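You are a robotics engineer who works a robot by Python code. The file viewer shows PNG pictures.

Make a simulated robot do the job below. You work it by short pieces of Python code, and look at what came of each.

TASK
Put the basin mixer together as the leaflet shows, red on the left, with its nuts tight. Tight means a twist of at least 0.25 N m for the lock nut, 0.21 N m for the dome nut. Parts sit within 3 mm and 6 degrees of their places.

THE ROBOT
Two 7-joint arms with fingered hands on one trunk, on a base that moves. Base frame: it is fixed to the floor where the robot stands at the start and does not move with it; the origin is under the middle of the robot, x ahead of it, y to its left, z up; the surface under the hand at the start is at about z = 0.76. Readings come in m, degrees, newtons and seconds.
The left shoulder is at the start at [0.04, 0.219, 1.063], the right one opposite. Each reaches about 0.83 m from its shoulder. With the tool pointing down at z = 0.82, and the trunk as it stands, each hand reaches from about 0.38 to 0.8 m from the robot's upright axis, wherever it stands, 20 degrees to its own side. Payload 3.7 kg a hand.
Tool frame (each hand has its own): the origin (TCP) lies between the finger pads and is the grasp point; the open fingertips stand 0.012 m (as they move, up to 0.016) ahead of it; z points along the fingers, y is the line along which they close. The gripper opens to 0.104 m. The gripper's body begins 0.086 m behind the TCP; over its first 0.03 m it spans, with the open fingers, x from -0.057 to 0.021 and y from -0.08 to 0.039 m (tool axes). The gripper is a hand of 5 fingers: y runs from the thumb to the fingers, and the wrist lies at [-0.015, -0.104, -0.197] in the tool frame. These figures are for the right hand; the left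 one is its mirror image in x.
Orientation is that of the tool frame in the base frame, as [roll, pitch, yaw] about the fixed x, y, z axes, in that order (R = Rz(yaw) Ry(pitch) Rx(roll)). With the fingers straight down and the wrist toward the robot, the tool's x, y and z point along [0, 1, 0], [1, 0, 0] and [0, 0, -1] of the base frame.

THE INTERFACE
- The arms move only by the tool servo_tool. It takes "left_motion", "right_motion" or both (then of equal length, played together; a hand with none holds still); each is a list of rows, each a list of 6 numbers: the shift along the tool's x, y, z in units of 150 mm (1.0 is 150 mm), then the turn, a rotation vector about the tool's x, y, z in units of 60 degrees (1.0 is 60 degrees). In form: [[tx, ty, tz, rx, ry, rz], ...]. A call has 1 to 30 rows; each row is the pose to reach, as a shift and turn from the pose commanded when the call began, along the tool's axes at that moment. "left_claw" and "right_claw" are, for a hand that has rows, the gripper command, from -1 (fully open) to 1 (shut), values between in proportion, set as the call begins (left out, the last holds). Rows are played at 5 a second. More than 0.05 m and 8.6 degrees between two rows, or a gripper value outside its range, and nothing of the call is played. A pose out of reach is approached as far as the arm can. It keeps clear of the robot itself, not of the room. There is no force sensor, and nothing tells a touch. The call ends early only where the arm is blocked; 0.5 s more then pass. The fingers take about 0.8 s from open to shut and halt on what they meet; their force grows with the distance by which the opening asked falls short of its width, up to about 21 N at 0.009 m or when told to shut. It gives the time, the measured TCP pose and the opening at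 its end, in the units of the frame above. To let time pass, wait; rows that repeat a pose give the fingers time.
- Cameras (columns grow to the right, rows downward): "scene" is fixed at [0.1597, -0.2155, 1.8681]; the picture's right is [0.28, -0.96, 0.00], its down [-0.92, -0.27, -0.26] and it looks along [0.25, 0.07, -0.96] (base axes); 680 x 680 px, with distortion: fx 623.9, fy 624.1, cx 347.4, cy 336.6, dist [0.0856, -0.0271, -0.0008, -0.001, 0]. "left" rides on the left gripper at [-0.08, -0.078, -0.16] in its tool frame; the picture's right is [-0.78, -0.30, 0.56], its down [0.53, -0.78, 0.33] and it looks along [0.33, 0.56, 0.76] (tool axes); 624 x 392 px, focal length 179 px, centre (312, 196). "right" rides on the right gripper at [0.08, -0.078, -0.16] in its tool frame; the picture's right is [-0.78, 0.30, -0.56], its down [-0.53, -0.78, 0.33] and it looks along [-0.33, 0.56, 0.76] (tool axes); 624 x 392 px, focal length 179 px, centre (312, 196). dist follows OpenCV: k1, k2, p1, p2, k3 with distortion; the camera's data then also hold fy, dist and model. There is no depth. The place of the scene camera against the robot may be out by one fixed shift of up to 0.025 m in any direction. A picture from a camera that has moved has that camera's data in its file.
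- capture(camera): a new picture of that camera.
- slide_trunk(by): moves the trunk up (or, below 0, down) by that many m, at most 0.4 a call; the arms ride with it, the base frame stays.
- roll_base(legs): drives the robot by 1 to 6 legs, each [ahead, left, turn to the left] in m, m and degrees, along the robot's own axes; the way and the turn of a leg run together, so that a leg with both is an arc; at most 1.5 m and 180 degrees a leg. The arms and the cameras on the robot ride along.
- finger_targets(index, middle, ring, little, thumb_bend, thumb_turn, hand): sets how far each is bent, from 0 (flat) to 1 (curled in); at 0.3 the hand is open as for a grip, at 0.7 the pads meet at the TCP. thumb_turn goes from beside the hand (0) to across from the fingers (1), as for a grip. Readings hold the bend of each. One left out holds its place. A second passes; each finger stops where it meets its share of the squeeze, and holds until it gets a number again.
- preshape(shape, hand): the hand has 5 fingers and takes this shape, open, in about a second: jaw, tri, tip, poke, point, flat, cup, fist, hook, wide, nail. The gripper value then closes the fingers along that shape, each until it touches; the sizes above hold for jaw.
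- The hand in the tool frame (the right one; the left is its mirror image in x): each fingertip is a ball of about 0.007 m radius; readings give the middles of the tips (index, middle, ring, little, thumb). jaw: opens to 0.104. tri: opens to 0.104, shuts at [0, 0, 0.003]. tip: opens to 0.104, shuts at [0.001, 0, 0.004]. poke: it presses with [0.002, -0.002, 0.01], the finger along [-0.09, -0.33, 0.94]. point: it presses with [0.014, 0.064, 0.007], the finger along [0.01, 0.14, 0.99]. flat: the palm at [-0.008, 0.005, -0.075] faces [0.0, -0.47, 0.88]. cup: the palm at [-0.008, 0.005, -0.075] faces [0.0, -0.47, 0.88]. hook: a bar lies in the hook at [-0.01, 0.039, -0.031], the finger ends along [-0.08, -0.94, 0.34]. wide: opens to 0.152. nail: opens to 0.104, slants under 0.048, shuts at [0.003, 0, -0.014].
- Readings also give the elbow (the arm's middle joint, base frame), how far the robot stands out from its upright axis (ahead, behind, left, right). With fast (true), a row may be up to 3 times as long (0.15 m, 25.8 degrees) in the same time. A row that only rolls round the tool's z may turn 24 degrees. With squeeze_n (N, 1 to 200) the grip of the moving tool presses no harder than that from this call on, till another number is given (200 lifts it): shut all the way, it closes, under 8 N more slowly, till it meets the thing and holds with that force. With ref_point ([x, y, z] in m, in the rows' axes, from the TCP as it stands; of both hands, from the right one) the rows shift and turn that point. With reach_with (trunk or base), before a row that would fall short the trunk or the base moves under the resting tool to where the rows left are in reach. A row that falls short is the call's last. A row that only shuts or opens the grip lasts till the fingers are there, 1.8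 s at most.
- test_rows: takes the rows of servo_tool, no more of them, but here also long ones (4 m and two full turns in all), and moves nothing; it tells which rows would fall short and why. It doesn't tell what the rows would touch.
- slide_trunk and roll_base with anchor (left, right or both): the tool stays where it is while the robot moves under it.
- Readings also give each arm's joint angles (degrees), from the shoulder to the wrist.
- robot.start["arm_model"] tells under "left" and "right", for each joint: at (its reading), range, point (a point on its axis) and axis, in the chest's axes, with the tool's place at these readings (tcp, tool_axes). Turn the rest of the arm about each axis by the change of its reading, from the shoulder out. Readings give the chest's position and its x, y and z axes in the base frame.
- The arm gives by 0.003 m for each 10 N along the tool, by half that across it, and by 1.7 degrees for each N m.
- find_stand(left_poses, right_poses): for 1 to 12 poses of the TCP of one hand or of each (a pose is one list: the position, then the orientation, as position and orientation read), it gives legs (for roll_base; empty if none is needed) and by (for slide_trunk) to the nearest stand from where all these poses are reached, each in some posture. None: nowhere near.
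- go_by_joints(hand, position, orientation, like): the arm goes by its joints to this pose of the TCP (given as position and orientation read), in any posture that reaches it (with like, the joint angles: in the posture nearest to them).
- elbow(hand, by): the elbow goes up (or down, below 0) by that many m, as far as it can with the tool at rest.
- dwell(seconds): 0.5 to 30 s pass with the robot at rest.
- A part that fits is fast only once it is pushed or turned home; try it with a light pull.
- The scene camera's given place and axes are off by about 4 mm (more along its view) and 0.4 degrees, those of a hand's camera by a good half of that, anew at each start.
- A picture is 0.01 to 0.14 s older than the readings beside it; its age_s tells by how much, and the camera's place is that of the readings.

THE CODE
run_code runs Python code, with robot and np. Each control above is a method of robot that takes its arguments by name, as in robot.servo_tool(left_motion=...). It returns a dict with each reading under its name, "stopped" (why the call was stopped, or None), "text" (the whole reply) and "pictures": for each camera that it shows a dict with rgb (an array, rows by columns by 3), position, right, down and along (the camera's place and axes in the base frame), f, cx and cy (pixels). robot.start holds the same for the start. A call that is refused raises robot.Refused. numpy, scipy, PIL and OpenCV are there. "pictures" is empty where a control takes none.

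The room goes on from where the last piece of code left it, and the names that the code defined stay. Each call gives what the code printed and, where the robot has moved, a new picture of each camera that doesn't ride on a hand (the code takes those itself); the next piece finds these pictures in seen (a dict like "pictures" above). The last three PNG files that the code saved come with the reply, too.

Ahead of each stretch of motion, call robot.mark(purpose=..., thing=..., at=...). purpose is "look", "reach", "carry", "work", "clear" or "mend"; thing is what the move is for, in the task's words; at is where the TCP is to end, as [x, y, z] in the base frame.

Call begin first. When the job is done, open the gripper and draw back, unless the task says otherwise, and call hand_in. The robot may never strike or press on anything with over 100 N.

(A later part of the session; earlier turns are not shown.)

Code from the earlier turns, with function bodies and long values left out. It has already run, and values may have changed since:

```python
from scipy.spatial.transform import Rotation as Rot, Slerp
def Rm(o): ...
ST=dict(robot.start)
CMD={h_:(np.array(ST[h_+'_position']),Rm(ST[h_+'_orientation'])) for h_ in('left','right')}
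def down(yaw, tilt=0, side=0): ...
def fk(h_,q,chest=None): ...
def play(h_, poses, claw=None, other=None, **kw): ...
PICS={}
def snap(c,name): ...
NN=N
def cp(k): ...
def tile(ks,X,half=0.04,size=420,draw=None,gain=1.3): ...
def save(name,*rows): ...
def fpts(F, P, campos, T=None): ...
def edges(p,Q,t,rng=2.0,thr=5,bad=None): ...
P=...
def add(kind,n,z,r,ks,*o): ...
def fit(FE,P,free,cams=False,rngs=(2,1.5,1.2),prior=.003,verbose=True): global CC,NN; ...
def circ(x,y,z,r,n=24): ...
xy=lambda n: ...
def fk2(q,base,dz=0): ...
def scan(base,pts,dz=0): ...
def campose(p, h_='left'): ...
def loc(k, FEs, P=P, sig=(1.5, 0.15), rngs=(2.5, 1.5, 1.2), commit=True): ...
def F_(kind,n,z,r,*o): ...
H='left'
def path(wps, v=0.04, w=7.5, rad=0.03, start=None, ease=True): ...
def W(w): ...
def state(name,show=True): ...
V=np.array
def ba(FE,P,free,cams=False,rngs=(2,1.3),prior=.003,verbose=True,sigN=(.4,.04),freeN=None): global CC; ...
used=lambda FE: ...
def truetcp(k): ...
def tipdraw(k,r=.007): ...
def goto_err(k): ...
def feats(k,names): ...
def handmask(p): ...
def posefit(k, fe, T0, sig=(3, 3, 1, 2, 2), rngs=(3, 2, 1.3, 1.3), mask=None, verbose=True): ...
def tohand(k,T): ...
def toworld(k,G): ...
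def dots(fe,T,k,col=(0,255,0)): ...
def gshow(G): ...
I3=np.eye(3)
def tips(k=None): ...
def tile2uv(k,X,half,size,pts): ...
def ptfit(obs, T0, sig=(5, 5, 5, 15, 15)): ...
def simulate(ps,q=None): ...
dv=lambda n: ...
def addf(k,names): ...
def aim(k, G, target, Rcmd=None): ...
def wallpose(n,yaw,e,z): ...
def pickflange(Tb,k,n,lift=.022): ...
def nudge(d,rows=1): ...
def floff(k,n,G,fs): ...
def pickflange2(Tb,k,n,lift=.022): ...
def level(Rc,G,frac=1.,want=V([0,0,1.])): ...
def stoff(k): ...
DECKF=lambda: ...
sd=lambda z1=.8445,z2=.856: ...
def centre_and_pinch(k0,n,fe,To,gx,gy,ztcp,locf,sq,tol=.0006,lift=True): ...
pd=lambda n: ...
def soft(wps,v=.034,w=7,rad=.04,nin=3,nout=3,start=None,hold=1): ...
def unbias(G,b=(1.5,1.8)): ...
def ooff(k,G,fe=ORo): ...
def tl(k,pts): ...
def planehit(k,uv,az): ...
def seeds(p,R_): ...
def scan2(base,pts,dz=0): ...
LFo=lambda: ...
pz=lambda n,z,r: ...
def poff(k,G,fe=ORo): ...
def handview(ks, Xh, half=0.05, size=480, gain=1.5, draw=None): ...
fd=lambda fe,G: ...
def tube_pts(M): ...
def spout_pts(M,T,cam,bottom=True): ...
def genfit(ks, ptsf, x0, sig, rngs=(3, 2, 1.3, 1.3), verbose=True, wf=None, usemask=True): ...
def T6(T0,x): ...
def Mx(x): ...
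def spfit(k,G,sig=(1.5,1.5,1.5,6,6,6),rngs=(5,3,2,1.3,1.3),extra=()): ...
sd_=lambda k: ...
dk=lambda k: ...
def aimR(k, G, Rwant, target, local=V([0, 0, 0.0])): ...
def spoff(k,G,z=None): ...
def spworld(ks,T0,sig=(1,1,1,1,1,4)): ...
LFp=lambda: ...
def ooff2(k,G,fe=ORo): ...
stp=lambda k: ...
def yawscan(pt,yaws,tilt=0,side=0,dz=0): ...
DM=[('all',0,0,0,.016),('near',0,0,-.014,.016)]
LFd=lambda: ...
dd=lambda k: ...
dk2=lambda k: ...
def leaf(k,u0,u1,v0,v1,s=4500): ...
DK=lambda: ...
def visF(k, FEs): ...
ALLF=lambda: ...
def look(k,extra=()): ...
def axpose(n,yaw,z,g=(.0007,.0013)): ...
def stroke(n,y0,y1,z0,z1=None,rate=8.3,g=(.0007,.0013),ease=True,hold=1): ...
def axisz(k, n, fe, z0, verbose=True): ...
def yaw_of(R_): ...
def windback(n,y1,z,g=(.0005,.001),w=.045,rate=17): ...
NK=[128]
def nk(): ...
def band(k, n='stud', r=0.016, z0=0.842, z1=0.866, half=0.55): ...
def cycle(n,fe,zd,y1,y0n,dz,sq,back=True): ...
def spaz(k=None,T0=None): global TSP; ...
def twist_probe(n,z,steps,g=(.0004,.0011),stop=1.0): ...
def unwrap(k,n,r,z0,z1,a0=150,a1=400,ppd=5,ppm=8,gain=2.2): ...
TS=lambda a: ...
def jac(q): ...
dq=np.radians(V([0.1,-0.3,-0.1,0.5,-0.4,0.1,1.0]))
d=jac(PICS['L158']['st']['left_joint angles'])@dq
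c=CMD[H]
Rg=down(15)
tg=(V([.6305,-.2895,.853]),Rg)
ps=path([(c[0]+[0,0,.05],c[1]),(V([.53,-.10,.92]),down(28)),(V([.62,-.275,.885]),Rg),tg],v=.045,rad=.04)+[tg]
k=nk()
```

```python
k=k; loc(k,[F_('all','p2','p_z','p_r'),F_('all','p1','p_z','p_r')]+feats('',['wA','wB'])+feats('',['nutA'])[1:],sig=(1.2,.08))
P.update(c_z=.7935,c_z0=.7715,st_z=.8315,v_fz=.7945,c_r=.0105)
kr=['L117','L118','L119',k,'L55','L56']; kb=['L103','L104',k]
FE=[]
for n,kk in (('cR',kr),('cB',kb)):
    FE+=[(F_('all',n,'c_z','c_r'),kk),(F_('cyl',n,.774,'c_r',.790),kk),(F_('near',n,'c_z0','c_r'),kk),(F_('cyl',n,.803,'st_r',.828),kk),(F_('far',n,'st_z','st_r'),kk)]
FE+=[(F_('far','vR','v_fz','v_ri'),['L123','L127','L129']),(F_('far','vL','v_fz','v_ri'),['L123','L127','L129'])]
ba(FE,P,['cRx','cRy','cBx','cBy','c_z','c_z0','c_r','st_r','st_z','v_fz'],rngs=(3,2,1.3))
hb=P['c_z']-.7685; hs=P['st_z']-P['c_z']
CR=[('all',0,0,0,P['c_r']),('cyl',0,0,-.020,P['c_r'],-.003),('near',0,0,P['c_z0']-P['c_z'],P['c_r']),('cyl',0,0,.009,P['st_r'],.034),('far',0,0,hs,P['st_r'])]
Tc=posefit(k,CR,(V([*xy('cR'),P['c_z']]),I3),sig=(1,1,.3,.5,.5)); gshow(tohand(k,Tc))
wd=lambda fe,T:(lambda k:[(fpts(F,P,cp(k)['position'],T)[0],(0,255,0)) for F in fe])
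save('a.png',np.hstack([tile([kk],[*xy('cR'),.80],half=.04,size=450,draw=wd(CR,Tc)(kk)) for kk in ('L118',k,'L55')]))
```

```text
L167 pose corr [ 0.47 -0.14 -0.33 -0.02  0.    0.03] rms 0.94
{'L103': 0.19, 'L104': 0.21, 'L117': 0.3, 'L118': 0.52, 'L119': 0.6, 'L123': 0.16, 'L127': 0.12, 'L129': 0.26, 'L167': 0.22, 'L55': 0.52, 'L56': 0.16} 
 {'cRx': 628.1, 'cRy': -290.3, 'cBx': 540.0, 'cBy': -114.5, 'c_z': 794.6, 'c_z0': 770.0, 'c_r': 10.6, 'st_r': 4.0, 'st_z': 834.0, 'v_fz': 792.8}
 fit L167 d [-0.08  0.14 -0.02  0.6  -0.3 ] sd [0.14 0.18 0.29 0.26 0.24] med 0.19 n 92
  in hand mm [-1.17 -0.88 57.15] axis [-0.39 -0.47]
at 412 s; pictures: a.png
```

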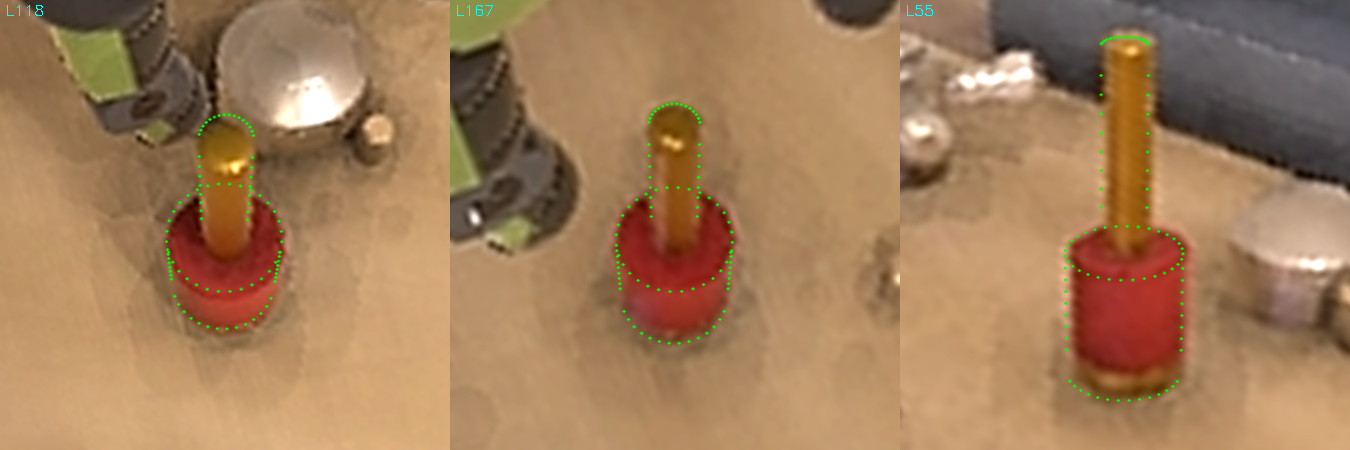

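```python
MATF=lambda:[F_('all','p2','p_z','p_r'),F_('all','p1','p_z','p_r')]+feats('',['wA','wB'])+feats('',['nutA','nutB'])[1::2]+feats('',['shA','shB'])
GONE=set()
def mlook(k=None,extra=()):
    k=k or nk(); state(k,False); fe=[F for F in visF(k,MATF()+DK()) if F[1][:-1] not in GONE]+list(extra); loc(k,fe,sig=(1.,.07),rngs=(3,2,1.2)); e,Re=goto_err(k)
    print('  tcp',truetcp(k)[0],'err',(e*1000).round(1),'n',len(fe),'w',ST['left_grip_width'],'tips',(np.array(ST['left_fingertips'])[[0,1,4]]*1000).round(1).tolist()); return k
tg=aim(k,(V([.0002,.0012,-.0012]),I3),Tc[0]); play(H,path([tg],v=.016)+[tg],claw=W(.036))
k=mlook(); Tc=posefit(k,CR,Tc,sig=(1.5,1.5,.2,.5,.5)); gshow(tohand(k,Tc))
save('a.png',handview([k],[0,0,-.005],.05,700,draw=lambda k:wd(CR,Tc)(k)+tipdraw(k)))
```

```text
left t 413.9 at [ 0.6261 -0.2895  0.7952] err mm [-2.7  1.8  0.5] rot [0.1 0.1 0. ] w 0.0365 elb [0.3756, -0.0507, 1.0439] q [69.6, 19.6, -85.0, 68.8, -144.7, 76.3, -93.8]
L168 pose corr [ 0.46 -0.16  0.46  0.   -0.    0.01] rms 0.95
  tcp [ 0.6274 -0.2906  0.7957] err [-1.4  0.6  1.1] n 3 w 0.0365 tips [[-8.1, 25.2, 4.4], [8.9, 25.1, 4.1], [-0.2, -24.7, 3.3]]
 fit L168 d [0.42 0.61 0.02 0.56 0.5 ] sd [0.12 0.17 0.19 0.26 0.24] med 0.23 n 88
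  in hand mm [0.77 1.31 1.18] axis [-1.07 -0.16]
at 414 s; pictures: scene, a.png
```

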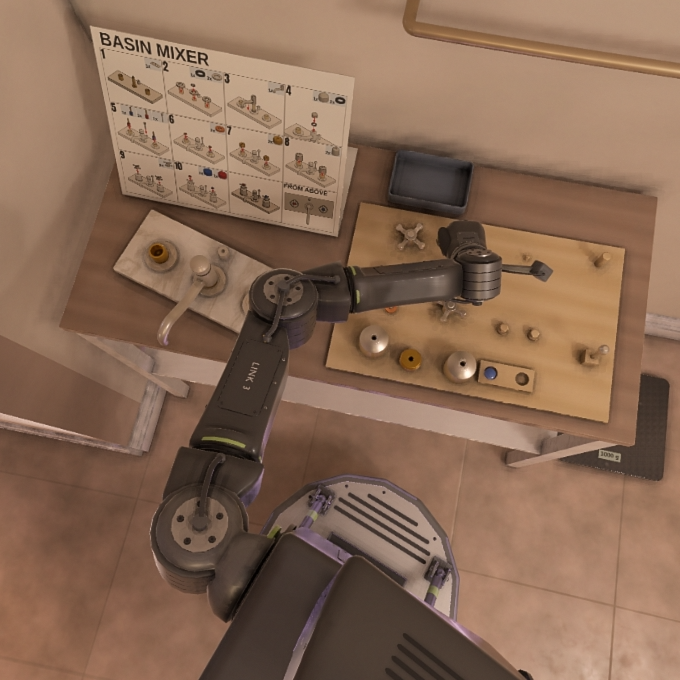

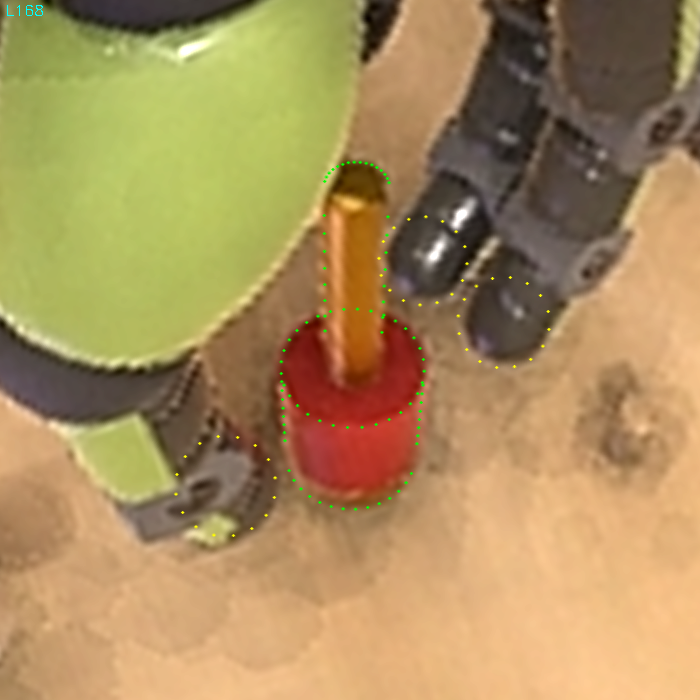

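```python
nudge([0,.0004,-.0024])
play(H,[CMD[H]],claw=1,squeeze_n=8)
k0=mlook(); T=posefit(k0,CR,Tc,sig=(1.5,1.5,.2,3,3)); G=tohand(k0,T); gshow(G)
robot.mark(purpose='carry',thing='red cartridge',at=[0.4847,0.2434,0.820])
c=CMD[H]; play(H,[(c[0]+[0,0,z],c[1]) for z in (.003,.009,.020,.035,.05,.06)])
k=nk(); state(k); T=posefit(k,CR,toworld(k,G),sig=(1.5,1.5,.3,4,4)); G=tohand(k,T); gshow(G)
save('a.png',handview([k0,k],[0,0,-.005],.05,700,draw=fd(CR,G)))
```

```text
left t 414.4 at [ 0.6261 -0.2912  0.7923] err mm [-2.7 -0.3  0. ] rot [0.1 0.1 0. ] w 0.0365 elb [0.3745, -0.0514, 1.043] q [69.4, 19.5, -85.1, 68.6, -144.9, 76.1, -93.6]
left t 415.9 at [ 0.6261 -0.2911  0.7925] err mm [-2.7 -0.2  0.2] rot [0.1 0.1 0. ] w 0.0145 elb [0.3745, -0.0514, 1.043] q [69.4, 19.5, -85.1, 68.7, -144.8, 76.1, -93.6]
L169 pose corr [-0.4   0.04 -0.26 -0.01  0.    0.01] rms 0.92
  tcp [ 0.6269 -0.291   0.7937] err [-1.9 -0.2  1.4] n 3 w 0.0145 tips [[-9.2, 11.6, 4.2], [8.8, 12.6, 4.0], [-2.0, -18.2, 2.7]]
 fit L169 d [-2.45 -0.5  -0.02  1.86 -0.73] sd [0.14 0.19 0.2  0.5  0.35] med 0.37 n 82
  in hand mm [ 1.2  -0.6  -0.84] axis [-2.66 -1.36]
left t 417.6 at [ 0.6251 -0.2897  0.8535] err mm [-3.7  1.2  1.2] rot [0.1 0.1 0. ] w 0.0138 elb [0.3813, -0.0404, 1.0715] q [74.7, 21.6, -83.2, 73.9, -140.8, 82.1, -95.5]
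L170 cam-tcp [ 0.6274 -0.2905  0.8525] minus cmd [-1.4  0.4  0.2] rot [ 0.17  0.1  -0.02] 
  tips [[-9.7, 10.9, 3.7], [8.8, 12.6, 4.0], [-1.3, -17.1, 2.5]] [0.67, 0.66, 1.0, 1.0, 0.63, 1.0] 0.0138
 fit L170 d [-0.09 -0.2   0.07 -2.55  0.6 ] sd [0.14 0.21 0.29 0.41 0.27] med 0.22 n 86
  in hand mm [ 1.04 -0.74 -0.91] axis [-0.36 -0.12]
at 418 s; pictures: scene, a.png
```

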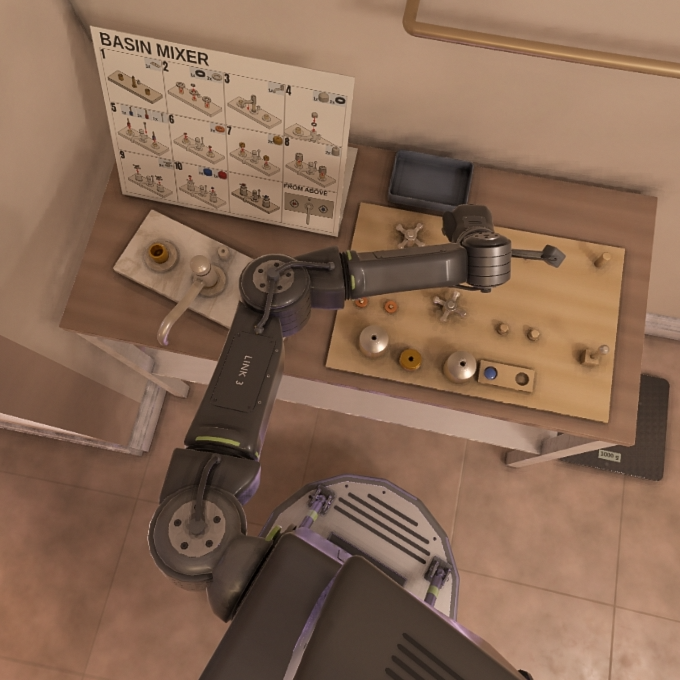

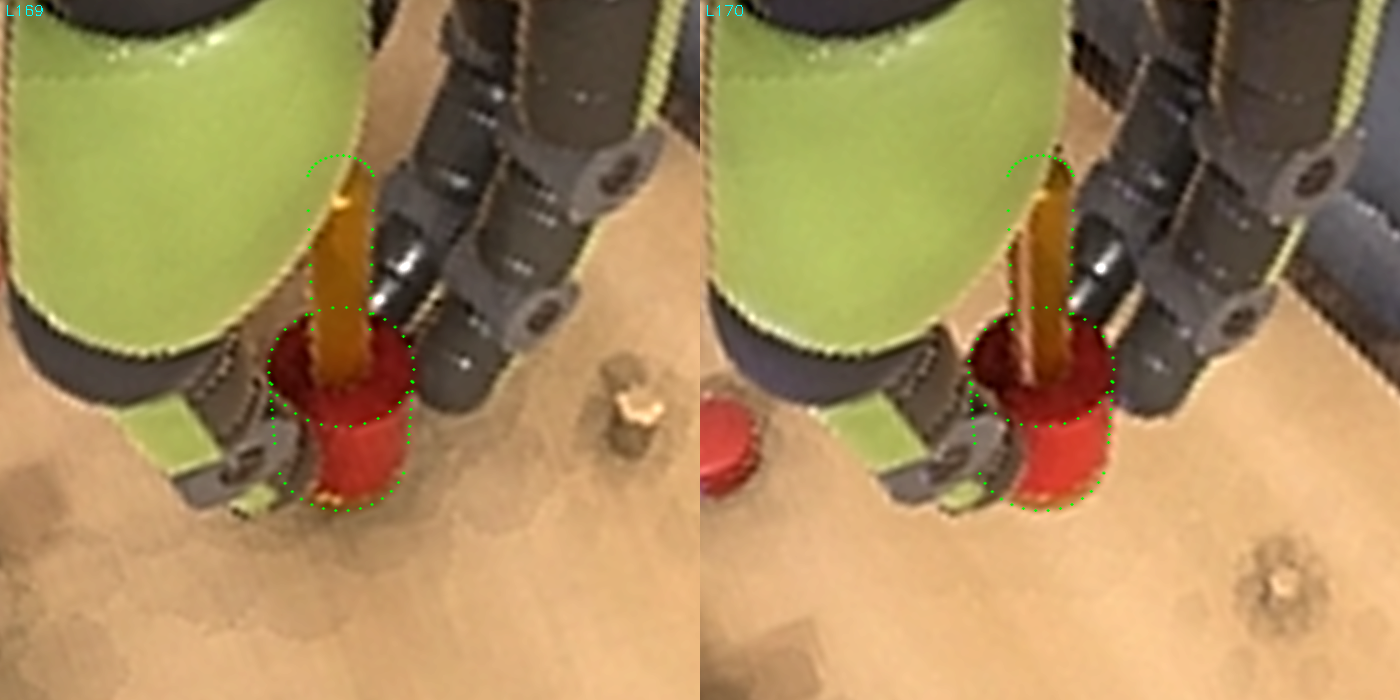

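```python
def carry_to(n,yaw,ztop,G,via=((.53,-.10,.925),),e=(-.0018,-.0005,0),frac=1.,v=.04,pre=.03,zc=.92):
    Rc=level(down(yaw),G,frac); tg=(V([*xy(n),ztop])-Rc@G[0]-V(e),Rc); c=CMD[H]
    pts=[V(a) for a in via]; d=tg[0]-pts[-1]; d[2]=0; d/=np.linalg.norm(d); pts.append(V([*(tg[0]-d*.012)[:2],max(zc,tg[0][2]+pre)]))
    L=np.cumsum([np.linalg.norm(b-a) for a,b in zip([c[0]]+pts,pts)]); sl=Slerp([0,1],Rot.from_matrix([c[1],Rc]))
    ps=soft([(p_,sl(l/L[-1]).as_matrix()) for p_,l in zip(pts,L)]+[tg],v=v,w=8,rad=.04,nin=1,nout=3)
    simulate(ps); return play(H,ps)
def doff(n,fe,G,sig=(1,1,.3,2,2),k=None,extra=()):
    k=k or nk(); state(k,False); f=[F for F in visF(k,ALLF()) if F[1][:-1] not in GONE]+list(extra); loc(k,f,sig=(1.2,.08),rngs=(3,2,1.2))
    T=posefit(k,fe,toworld(k,G),sig=sig); Gn=tohand(k,T); gshow(Gn); o=T[0]-[*xy(n),0]
    print(' ',k,'off',(o*1000).round(1),'tilt',np.degrees(T[1][:2,2]).round(1),'err',(goto_err(k)[0]*1000).round(1),[F[1][:-1] for F in f],ST['left_grip_width']); return k,T,Gn,o
GONE|={'vL'}
carry_to('vL',50,.844,G,via=((.60,-.25,.90),(.53,-.06,.925)))
k,T,G,o=doff('vL',CR,G)
rim=lambda n:[(pz(n,'v_z','v_ri'),(0,0,255)),(pz(n,.809,.0152),(0,0,255))]
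save('a.png',handview([k],[0,0,.015],.05,700,draw=lambda k:fd(CR,G)(k)+rim('vL')),PICS[k]['rgb'])
```

```text
sim: rows 19 margin 17.4 elbow ymax 0.248 end q [  65.   95.  -88.  100. -132.   60.  -92.] [0.147  0.2458 1.1533]
left t 422.3 at [0.4853 0.2451 0.8432] err mm [-2.5  1.3  0.1] rot [ 0.1  0.1 -0.1] w 0.0134 elb [0.1467, 0.2433, 1.1587] q [58.5, 95.7, -81.6, 100.3, -131.9, 59.1, -91.5]
L171 pose corr [ 1.05 -0.39 -0.37 -0.   -0.    0.  ] rms 0.89
 fit L171 d [-0.21  0.02 -0.   -0.46  0.59] sd [0.09 0.24 0.29 0.4  0.28] med 0.35 n 79
  in hand mm [ 1.22 -0.86 -0.91] axis [-0.52  0.6 ]
  L171 off [  0.6   1.  844. ] tilt [0.8 0.4] err [-1.   0.5 -0. ] ['guide', 'stud'] 0.0134
at 422 s; pictures: scene, a.png
```

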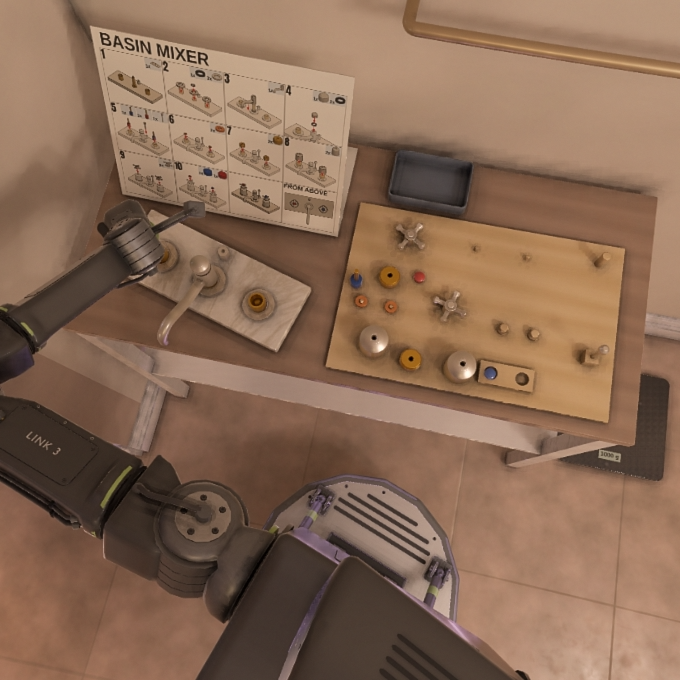

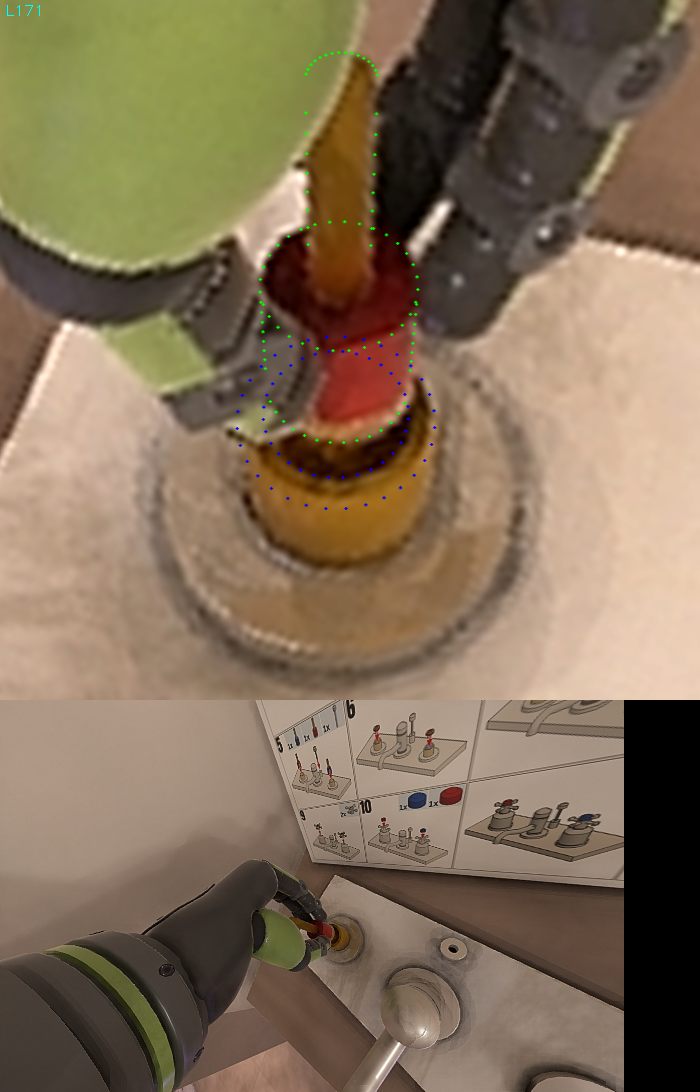

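```python
c=CMD[H]; d=V([0,-.0008,0]); play(H,[(c[0]+d+[0,0,z],c[1]) for z in (-.003,-.006,-.009,-.012,-.014,-.014)])
k,T,G,o=doff('vL',CR[:2]+CR[3:],G)
save('a.png',handview([k],[0,0,.008],.05,700,draw=lambda k:fd(CR,G)(k)+rim('vL')))
```

```text
left t 423.6 at [0.4856 0.2438 0.8311] err mm [-2.2  0.8  2. ] rot [0.  0.2 0.2] w 0.0134 elb [0.1498, 0.2424, 1.1536] q [57.3, 94.5, -82.7, 99.6, -133.5, 57.9, -89.3]
L172 pose corr [ 0.79 -0.49 -0.18 -0.01 -0.   -0.01] rms 0.76
 fit L172 d [ 0.34  0.52  0.05  1.32 -0.6 ] sd [0.11 0.27 0.29 0.6  0.34] med 0.24 n 63
  in hand mm [ 1.29 -0.25 -0.96] axis [-0.9 -0.8]
  L172 off [  0.6  -0.2 829.6] tilt [ 0.1 -1. ] err [-1.4 -0.5 -0.5] ['guide', 'stud'] 0.0134
at 424 s; pictures: scene, a.png
```

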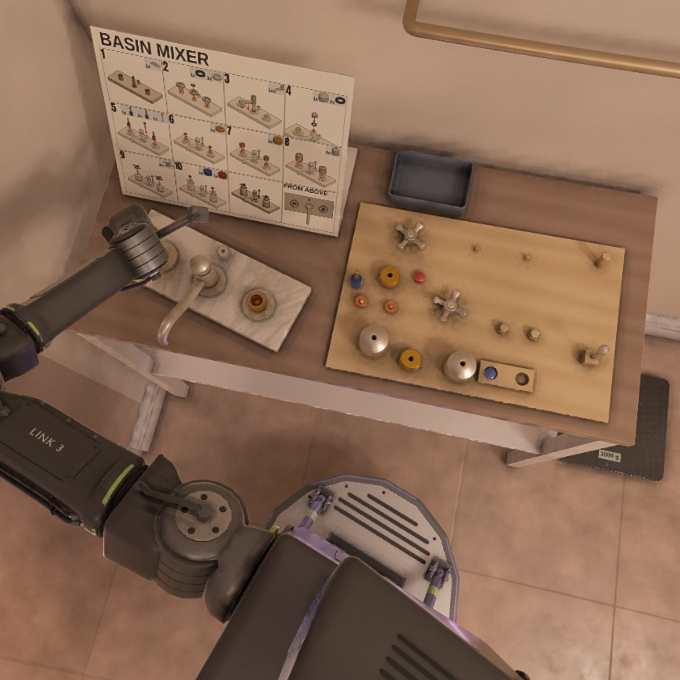

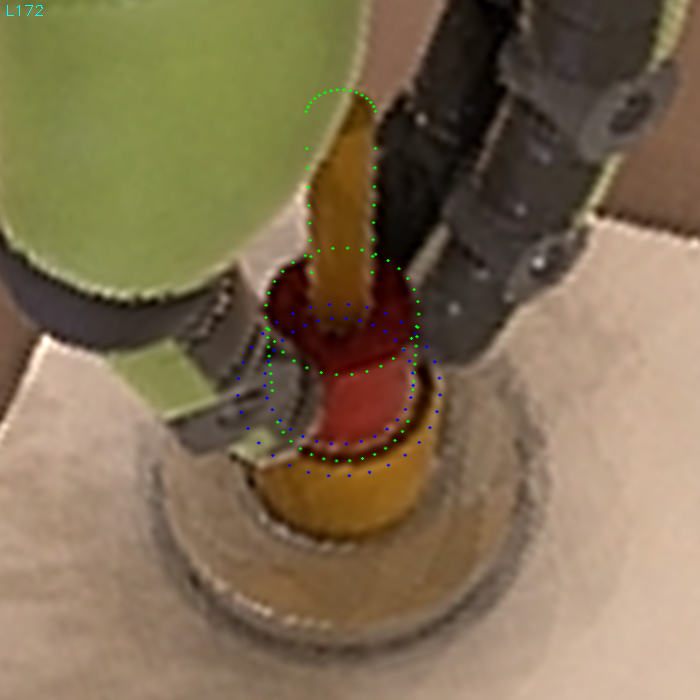

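```python
c=CMD[H]; play(H,[(c[0]+[0,0,z],c[1]) for z in (-.003,-.006,-.009,-.009)])
k0,T,G,o=doff('vL',CR[:2]+CR[3:],G)
play(H,[CMD[H]],claw=W(.040),squeeze_n=200)
k=nk(); look(k); CRt=[CR[0],CR[3],CR[4]]; zc=axisz(k,'vL',CRt,.820)
save('a.png',np.hstack([handview([k0],[0,0,.0],.05,700,draw=lambda k:fd(CRt,G)(k)+rim('vL')),handview([k],[0,0,.0],.05,700,draw=lambda k:wd(CRt,(V([*xy('vL'),zc]),I3))(k)+rim('vL'))]))
```

```text
left t 424.5 at [0.4851 0.2449 0.8216] err mm [-2.7  1.9  1.5] rot [0.1 0.1 0.2] w 0.0135 elb [0.1527, 0.2401, 1.1545] q [56.5, 93.9, -83.3, 98.9, -134.4, 56.8, -88.2]
L173 pose corr [ 0.05 -0.04 -0.46 -0.    0.   -0.  ] rms 0.95
 fit L173 d [-0.02  0.05  0.03 -0.01 -0.13] sd [0.1  0.28 0.29 0.64 0.33] med 0.23 n 64
  in hand mm [ 1.34 -0.23 -0.99] axis [-0.79 -0.87]
  L173 off [  0.3   0.6 821.7] tilt [-0.1 -1. ] err [-1.6  0.3  0.7] ['guide', 'stud'] 0.0135
left t 426.0 at [0.4851 0.2437 0.8195] err mm [-2.7  0.7 -0.6] rot [ 0.   0.2 -0.1] w 0.041 elb [0.1527, 0.2419, 1.151] q [56.4, 93.8, -83.3, 98.8, -134.4, 56.7, -88.2]
L174 pose corr [-0.12  0.25 -0.22  0.    0.   -0.  ] rms 0.94
  tcp [0.4865 0.2428 0.819 ] err [-1.2 -0.2 -1.1] rot [0.03 0.21 0.03] n 2 tips [[-8.5, 27.5, 4.6], [9.7, 28.2, 4.4], [0.2, -27.9, 2.9]]
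  height L174 814.46 [0.17 0.02]
at 426 s; pictures: scene, a.png
```

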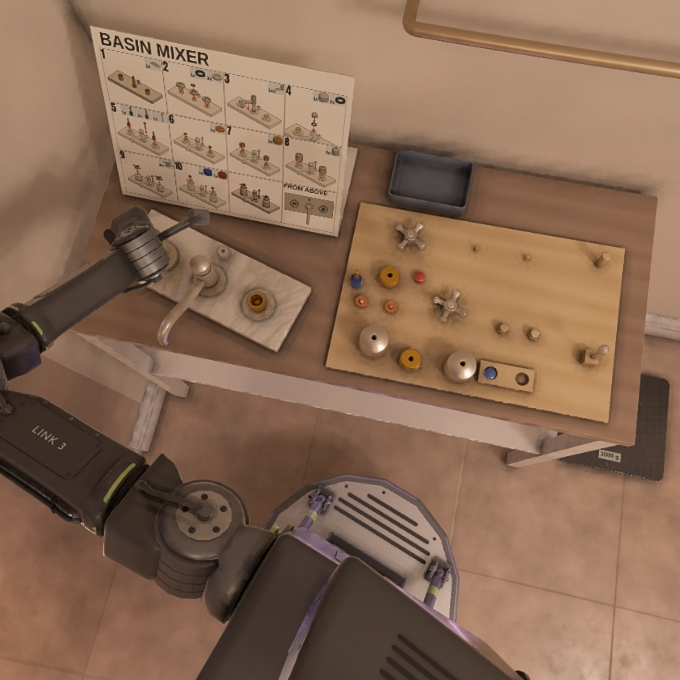

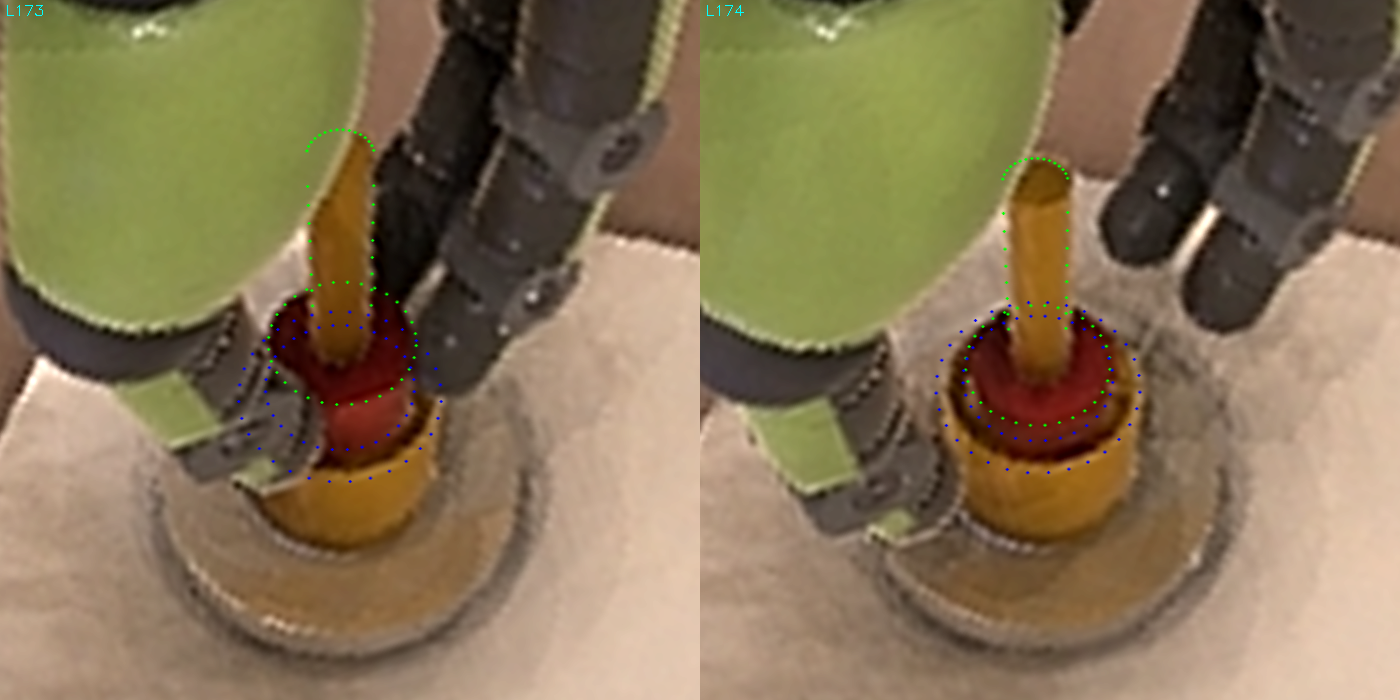

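```python
robot.mark(purpose='reach',thing='blue cartridge',at=[0.540,-0.1145,0.794])
c=CMD[H]; Rg=down(-12); tg=(V([.5418,-.1142,.850]),Rg)
ps=path([(c[0]+[0,0,.085],c[1]),(V([.50,.10,.91]),down(25)),(V([.538,-.095,.89]),down(-8)),tg],v=.045,rad=.035)+[tg]
simulate(ps); play(H,ps,claw=W(.040))
k=mlook(); Tc=posefit(k,CR,(V([*xy('cB'),P['c_z']]),I3),sig=(1.5,1.5,.2,.5,.5)); gshow(tohand(k,Tc))
tg=aim(k,(V([.0002,.0008,-.0022]),I3),Tc[0]); play(H,path([tg],v=.016)+[tg],claw=W(.036))
k=mlook(); Tc=posefit(k,CR,Tc,sig=(1.5,1.5,.2,.5,.5)); gshow(tohand(k,Tc))
save('a.png',handview([k],[0,0,-.005],.05,700,draw=lambda k:wd(CR,Tc)(k)+tipdraw(k)))
```

```text
sim: rows 13 margin 25.4 elbow ymax 0.249 end q [  63.   63.  -76.  111. -136.   62. -122.] [0.2843 0.1672 1.0794]
left t 429.4 at [ 0.5389 -0.1127  0.8516] err mm [-2.9  1.5  1.6] rot [ 0.1 -0.  -0.1] w 0.041 elb [0.2796, 0.1693, 1.087] q [64.1, 64.1, -77.7, 111.4, -135.7, 61.4, -121.3]
L175 pose corr [ 0.39  1.64  0.07 -0.09 -0.   -0.01] rms 1.0
  tcp [ 0.5408 -0.1141  0.8508] err [-1.   0.1  0.8] n 8 w 0.041 tips [[-8.5, 27.5, 4.6], [9.7, 28.2, 4.4], [0.2, -27.9, 2.9]]
 fit L175 d [ 0.23  0.21 -0.01  0.37 -0.67] sd [0.18 0.14 0.2  0.26 0.29] med 0.19 n 88
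  in hand mm [-0.35 -0.54 56.24] axis [-0.44 -0.55]
left t 431.0 at [ 0.5386 -0.1141  0.7932] err mm [-1.8  0.3  1.6] rot [ 0.2 -0.  -0.1] w 0.0352 elb [0.2832, 0.1643, 1.0653] q [57.8, 61.5, -79.9, 106.9, -143.4, 55.4, -117.6]
L176 pose corr [0.99 0.85 0.96 0.   0.01 0.01] rms 1.12
  tcp [ 0.5394 -0.1143  0.7929] err [-1.   0.1  1.3] n 5 w 0.0352 tips [[-9.1, 25.1, 5.0], [9.0, 25.9, 4.0], [-0.6, -26.0, 3.6]]
 fit L176 d [-0.33 -0.06  0.01  0.76 -0.3 ] sd [0.21 0.15 0.2  0.28 0.32] med 0.33 n 79
  in hand mm [-0.    0.51 -1.68] axis [-1.17 -0.69]
at 431 s; pictures: scene, a.png
```

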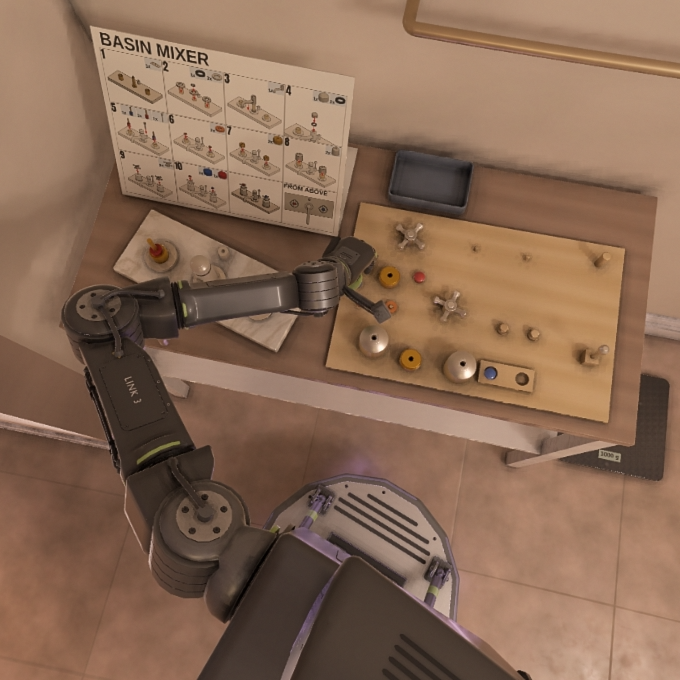

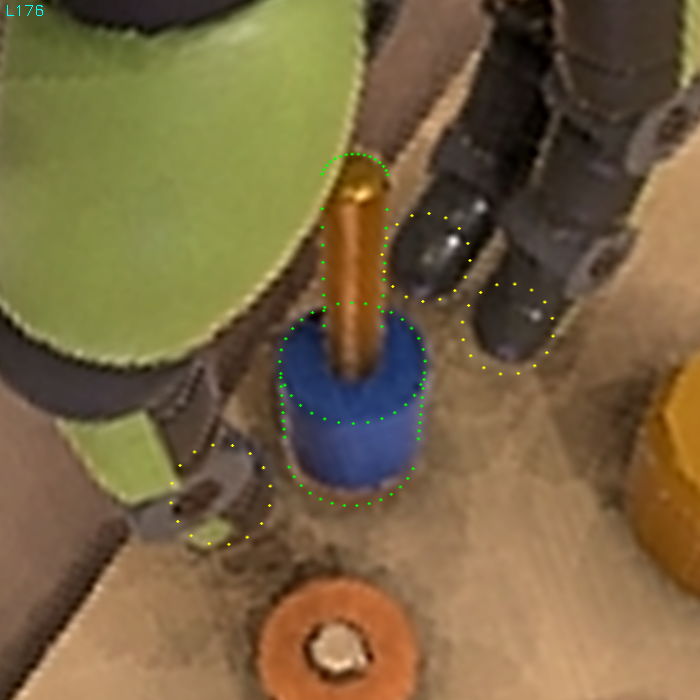

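```python
play(H,[CMD[H]],claw=1,squeeze_n=8)
k0=mlook(); T=posefit(k0,CR,Tc,sig=(1.5,1.5,.2,3,3)); G=tohand(k0,T); gshow(G)
robot.mark(purpose='carry',thing='blue cartridge',at=[0.4461,0.0425,0.820])
GONE|={'vR'}
Rc=down(0); G0=(G[0],np.diag([1,-1,-1.])); tg=(V([*xy('vR'),.844])-Rc@G[0]-V([-.0012,0,0]),Rc); c=CMD[H]
ps=soft([(c[0]+[0,0,.065],c[1]),(tg[0]+[.008,-.012,.02],Rc),tg],v=.032,w=6,rad=.03,nin=3,nout=3); simulate(ps); play(H,ps)
k,T,G,o=doff('vR',CR,G,sig=(1.5,1.5,.3,3,3),extra=[F_('cyl','vR',.792,.0149,.806)])
save('a.png',handview([k],[0,0,.015],.05,700,draw=lambda k:fd(CR,G)(k)+rim('vR')),PICS[k]['rgb'])
```

```text
left t 432.3 at [ 0.5385 -0.1143  0.7937] err mm [-1.9  0.1  2.1] rot [ 0.1 -0.  -0.1] w 0.0117 elb [0.2832, 0.1643, 1.0653] q [57.8, 61.6, -79.9, 107.0, -143.4, 55.4, -117.6]
L177 pose corr [1.04 0.87 1.01 0.   0.01 0.01] rms 1.05
  tcp [ 0.5393 -0.1145  0.7933] err [-1.1 -0.1  1.7] n 5 w 0.0117 tips [[-9.0, 13.1, 4.1], [8.8, 13.6, 5.7], [0.8, -16.9, 3.7]]
 fit L177 d [ 0.38  0.47 -0.01  2.79 -4.31] sd [0.18 0.13 0.2  0.32 0.35] med 0.25 n 81
  in hand mm [ 0.76  0.76 -1.24] axis [-4.81 -4.3 ]
sim: rows 12 margin 17.4 elbow ymax 0.244 end q [  57.   95.  -82.  126. -141.   48. -111.] [0.1478 0.244  1.1554]
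left t 435.7 at [0.4436 0.0425 0.8423] err mm [-3.   0.8 -0.5] rot [-0.4  0.2 -0.2] w 0.0121 elb [0.146, 0.2458, 1.1572] q [57.0, 96.1, -82.8, 126.8, -140.2, 47.1, -111.5]
L178 pose corr [-1.15  0.68  0.65  0.    0.    0.01] rms 0.82
 fit L178 d [-0.45 -0.39  0.05 -5.02  4.49] sd [0.18 0.17 0.29 0.37 0.3 ] med 0.24 n 79
  in hand mm [ 0.37  0.31 -1.29] axis [0.2  0.18]
  L178 off [ -3.2   1.1 844.9] tilt [0.4 0.5] err [-4.   1.5  0.9] ['wA', 'nutA', 'vR'] 0.0121
at 436 s; pictures: scene, a.png
```

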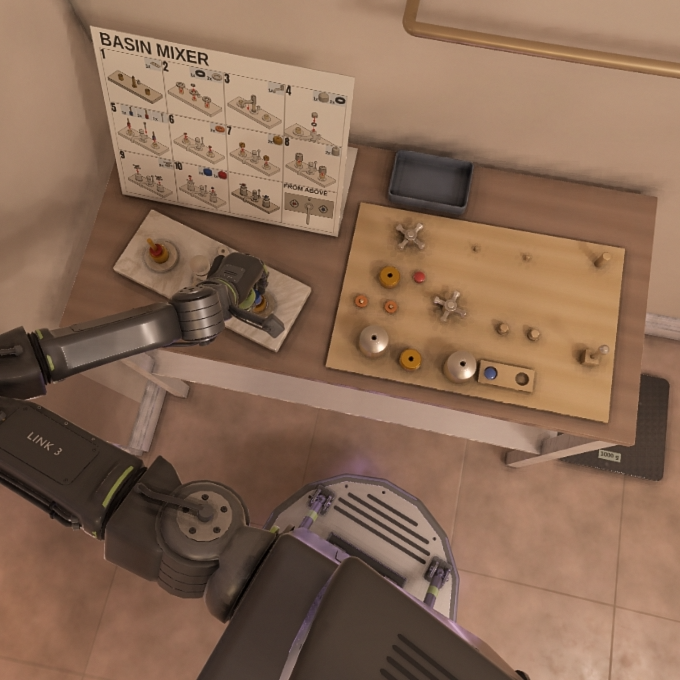

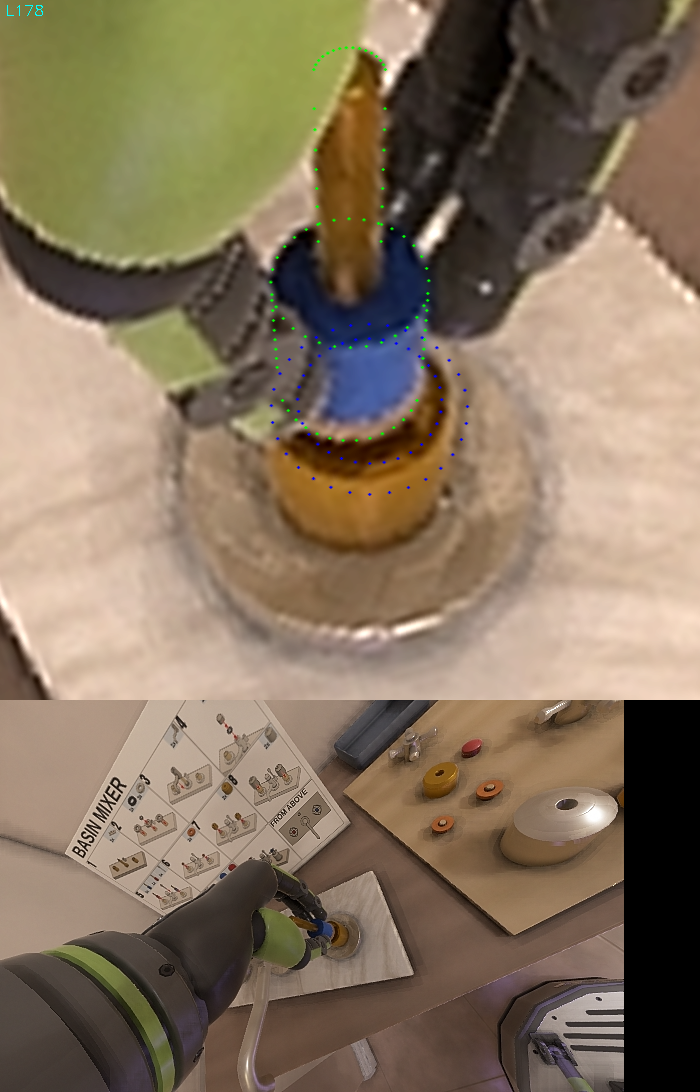

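```python
P.update(v_ro=.0147,v_zb=.7885,v_rt=.0136,v_zt=.811)
kk=['L123','L127','L129','L131']
ba([(F_('cyl',n,.793,'v_ro',.807),kk) for n in('vL','vR')]+[(F_('near',n,'v_zb','v_ro'),kk) for n in('vL','vR')]+[(F_('cyl','vL',.793,'v_ro',.805),['L171','L172','L174']),(F_('near','vL','v_zb','v_ro'),['L171','L172','L174'])],P,['v_ro','v_zb'],rngs=(1.5,1.2))
ba([(F_('near','vL','v_zt','v_rt'),['L171','L172','L173','L174'])],P,['v_rt'],rngs=(1.5,1.2))
VF=lambda n:[F_('cyl',n,.792,'v_ro',.804),F_('near',n,'v_zb','v_ro'),F_('near',n,'v_zt','v_rt')]
def voff(n,fe,G,sig=(1,1,.3,2,2),k=None,vf=None):
    if k is None: k=nk(); state(k,False)
    NN[k]=np.zeros(6); loc(k,VF(n) if vf is None else vf,sig=(3,.05),rngs=(3,2,1.2))
    T=posefit(k,fe,toworld(k,G),sig=sig); Gn=tohand(k,T); gshow(Gn); o=T[0]-[*xy(n),0]
    print(' ',k,'off',(o*1000).round(1),'tilt',np.degrees(T[1][:2,2]).round(1),'err',(goto_err(k)[0]*1000).round(1),ST['left_grip_width']); return k,T,Gn,o
k,T,G,o=voff('vR',CR,G,k=k)
vd=lambda n,k:[(fpts(F,P,cp(k)['position'])[0],(0,0,255)) for F in VF(n)]
save('a.png',handview([k],[0,0,.015],.05,700,draw=lambda k:fd(CR,G)(k)+vd('vR',k)))
```

```text
{'L123': 0.34, 'L127': 0.32, 'L129': 0.34, 'L131': 0.32, 'L171': 0.5, 'L172': 0.5, 'L174': 0.5} 
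 {'v_ro': 15.0, 'v_zb': 787.3}
{'L171': 0.2, 'L172': 0.2, 'L173': 0.14, 'L174': 0.33} 
 {'v_rt': 14.5}
L178 pose corr [-0.39 -0.2   0.3   0.   -0.    0.  ] rms 1.28
 fit L178 d [-0.02 -0.01  0.04 -0.1   0.08] sd [0.18 0.17 0.29 0.36 0.3 ] med 0.23 n 79
  in hand mm [ 0.35  0.29 -1.33] axis [0.3  0.26]
  L178 off [ -2.5   0.2 844.6] tilt [0.5 0.6] err [-3.2  0.6  0.5] 0.0121
at 436 s; pictures: a.png
```

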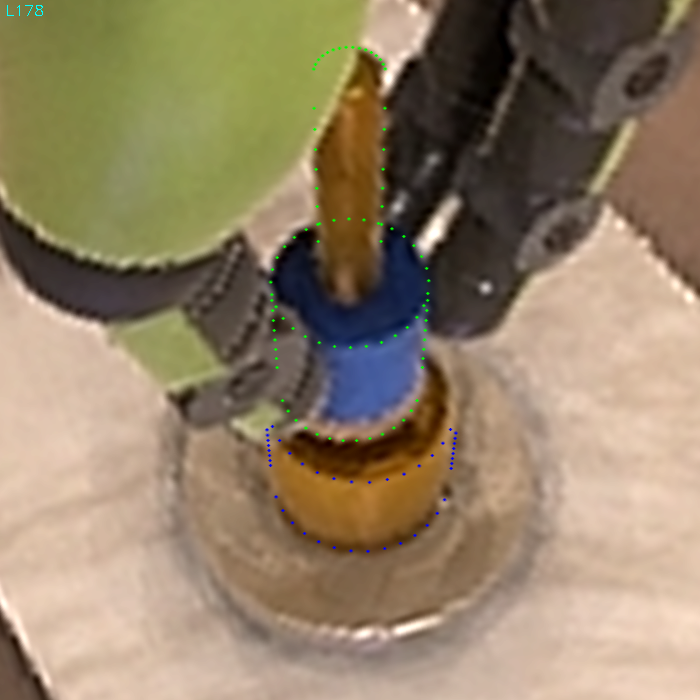

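```python
c=CMD[H]; d=V([.0027,.0002,0]); play(H,[(c[0]+d*f+[0,0,z],c[1]) for f,z in ((.8,-.002),(1,-.005),(1,-.005))])
k,T,G,o=voff('vR',CR,G); b=o-T[1][:,2]*.026
save('a.png',handview([k],[0,0,.015],.05,700,draw=lambda k:fd(CR,G)(k)+vd('vR',k)))
if np.hypot(*b[:2])<.0016:
    c=CMD[H]; d=-V([b[0],b[1],0])*.8; play(H,[(c[0]+d+[0,0,z],c[1]) for z in (-.002,-.005,-.008,-.011,-.011)])
    k,T,G,o=voff('vR',CR[:2]+CR[3:],G)
    save('b.png',handview([k],[0,0,.008],.05,700,draw=lambda k:fd(CR,G)(k)+vd('vR',k)))
```

```text
left t 436.6 at [0.4457 0.0426 0.8388] err mm [-3.6  0.7  1. ] rot [-0.4  0.2 -0.2] w 0.0119 elb [0.1499, 0.2428, 1.1557] q [56.7, 95.4, -83.0, 126.0, -140.8, 46.7, -111.2]
L179 pose corr [ 0.7  -0.89 -0.11 -0.   -0.   -0.  ] rms 1.03
 fit L179 d [-0.12 -0.    0.05  0.   -0.34] sd [0.17 0.17 0.29 0.37 0.3 ] med 0.23 n 80
  in hand mm [ 0.35  0.17 -1.38] axis [ 0.3  -0.08]
  L179 off [  1.   -0.2 838.6] tilt [0.2 0.7] err [-2.3  0.  -0.5] 0.0119
left t 437.7 at [0.4458 0.0435 0.8282] err mm [-2.7  1.2  1.4] rot [-0.2 -0.3 -0.2] w 0.0119 elb [0.1504, 0.2415, 1.1515] q [55.6, 94.6, -84.3, 125.5, -144.3, 45.7, -108.6]
L180 pose corr [-0.17 -1.21  0.56  0.    0.   -0.  ] rms 1.01
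 fit L180 d [ 0.23 -0.29  0.06  1.41 -0.7 ] sd [0.21 0.19 0.29 0.46 0.38] med 0.2 n 68
  in hand mm [ 0.06  0.4  -1.44] axis [-1.11 -0.78]
  L180 off [ -0.3  -0.2 829.1] tilt [-1.  -0.9] err [-3.1 -0.1  0.9] 0.0119
at 438 s; pictures: scene, a.png, b.png
```

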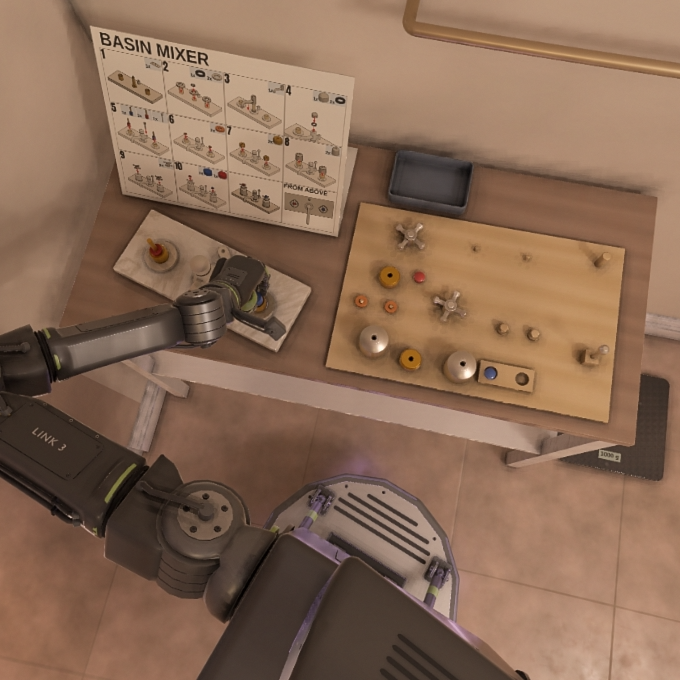

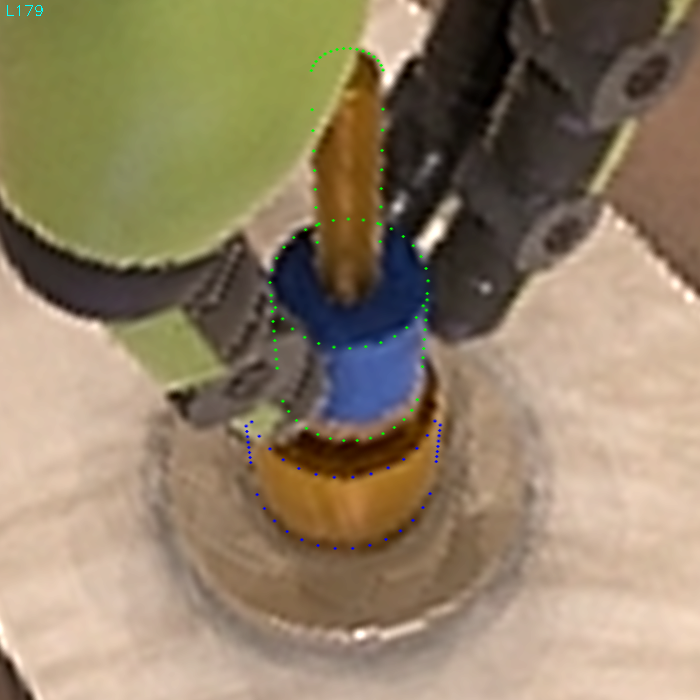

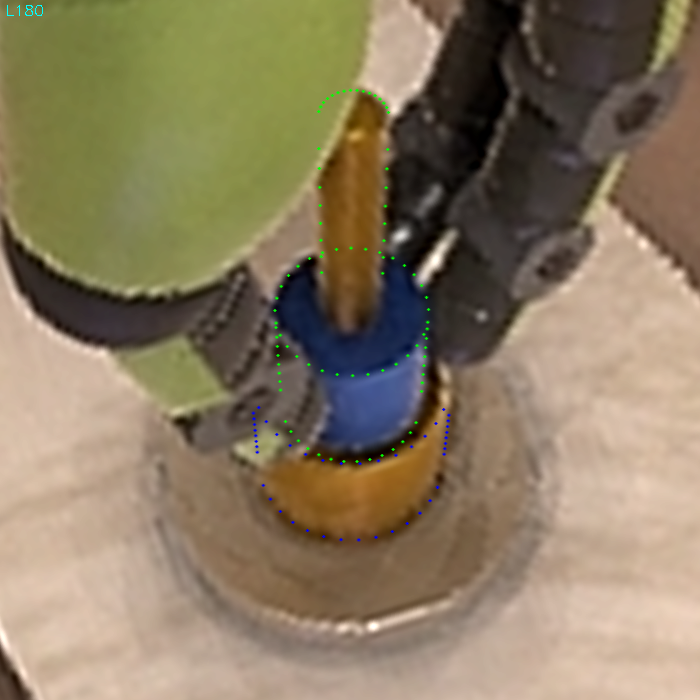

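```python
c=CMD[H]; play(H,[(c[0]+[0,0,z],c[1]) for z in (-.003,-.006,-.007)])
play(H,[CMD[H]],claw=W(.040),squeeze_n=200)
k=nk(); state(k,False); loc(k,VF('vR'),sig=(3,.05)); zc=axisz(k,'vR',CRt,.815)
NN['L174']=np.zeros(6); loc('L174',VF('vL'),sig=(3,.05)); axisz('L174','vL',CRt,.815)
save('a.png',np.hstack([handview([k],[0,0,.0],.05,500,draw=lambda k:wd(CRt,(V([*xy('vR'),zc]),I3))(k)+vd('vR',k)),handview(['L174'],[0,0,.0],.05,500)]))
save('b.png',tile(['L92','L95','L100','L110'],[.510,-.545,.82],half=.06,size=400),tile(['L96','L113','L117','L89'],[.510,-.545,.82],half=.06,size=400)); save('c.png',leaf('L171',0.0,.36,0,.2,s=4400))
```

```text
left t 438.5 at [0.4461 0.0435 0.8218] err mm [-2.4  1.2  2. ] rot [-0.3 -0.4 -0.2] w 0.0119 elb [0.1524, 0.2432, 1.1482] q [54.9, 93.9, -84.9, 124.7, -145.9, 45.0, -107.4]
left t 439.9 at [0.4453 0.0442 0.8199] err mm [-3.2  1.9  0.1] rot [-0.2 -0.3 -0.2] w 0.0392 elb [0.1516, 0.2436, 1.1497] q [54.8, 93.9, -85.0, 124.7, -146.3, 45.0, -107.1]
L181 pose corr [-0.1  -0.79 -0.74 -0.    0.   -0.  ] rms 0.91
  height L181 814.37 [-0.07  0.09]
L174 pose corr [-0.6   0.26  0.09  0.    0.    0.  ] rms 0.84
  height L174 814.6 [0.01 0.01]
at 440 s; pictures: scene, a.png, b.png, c.png
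```

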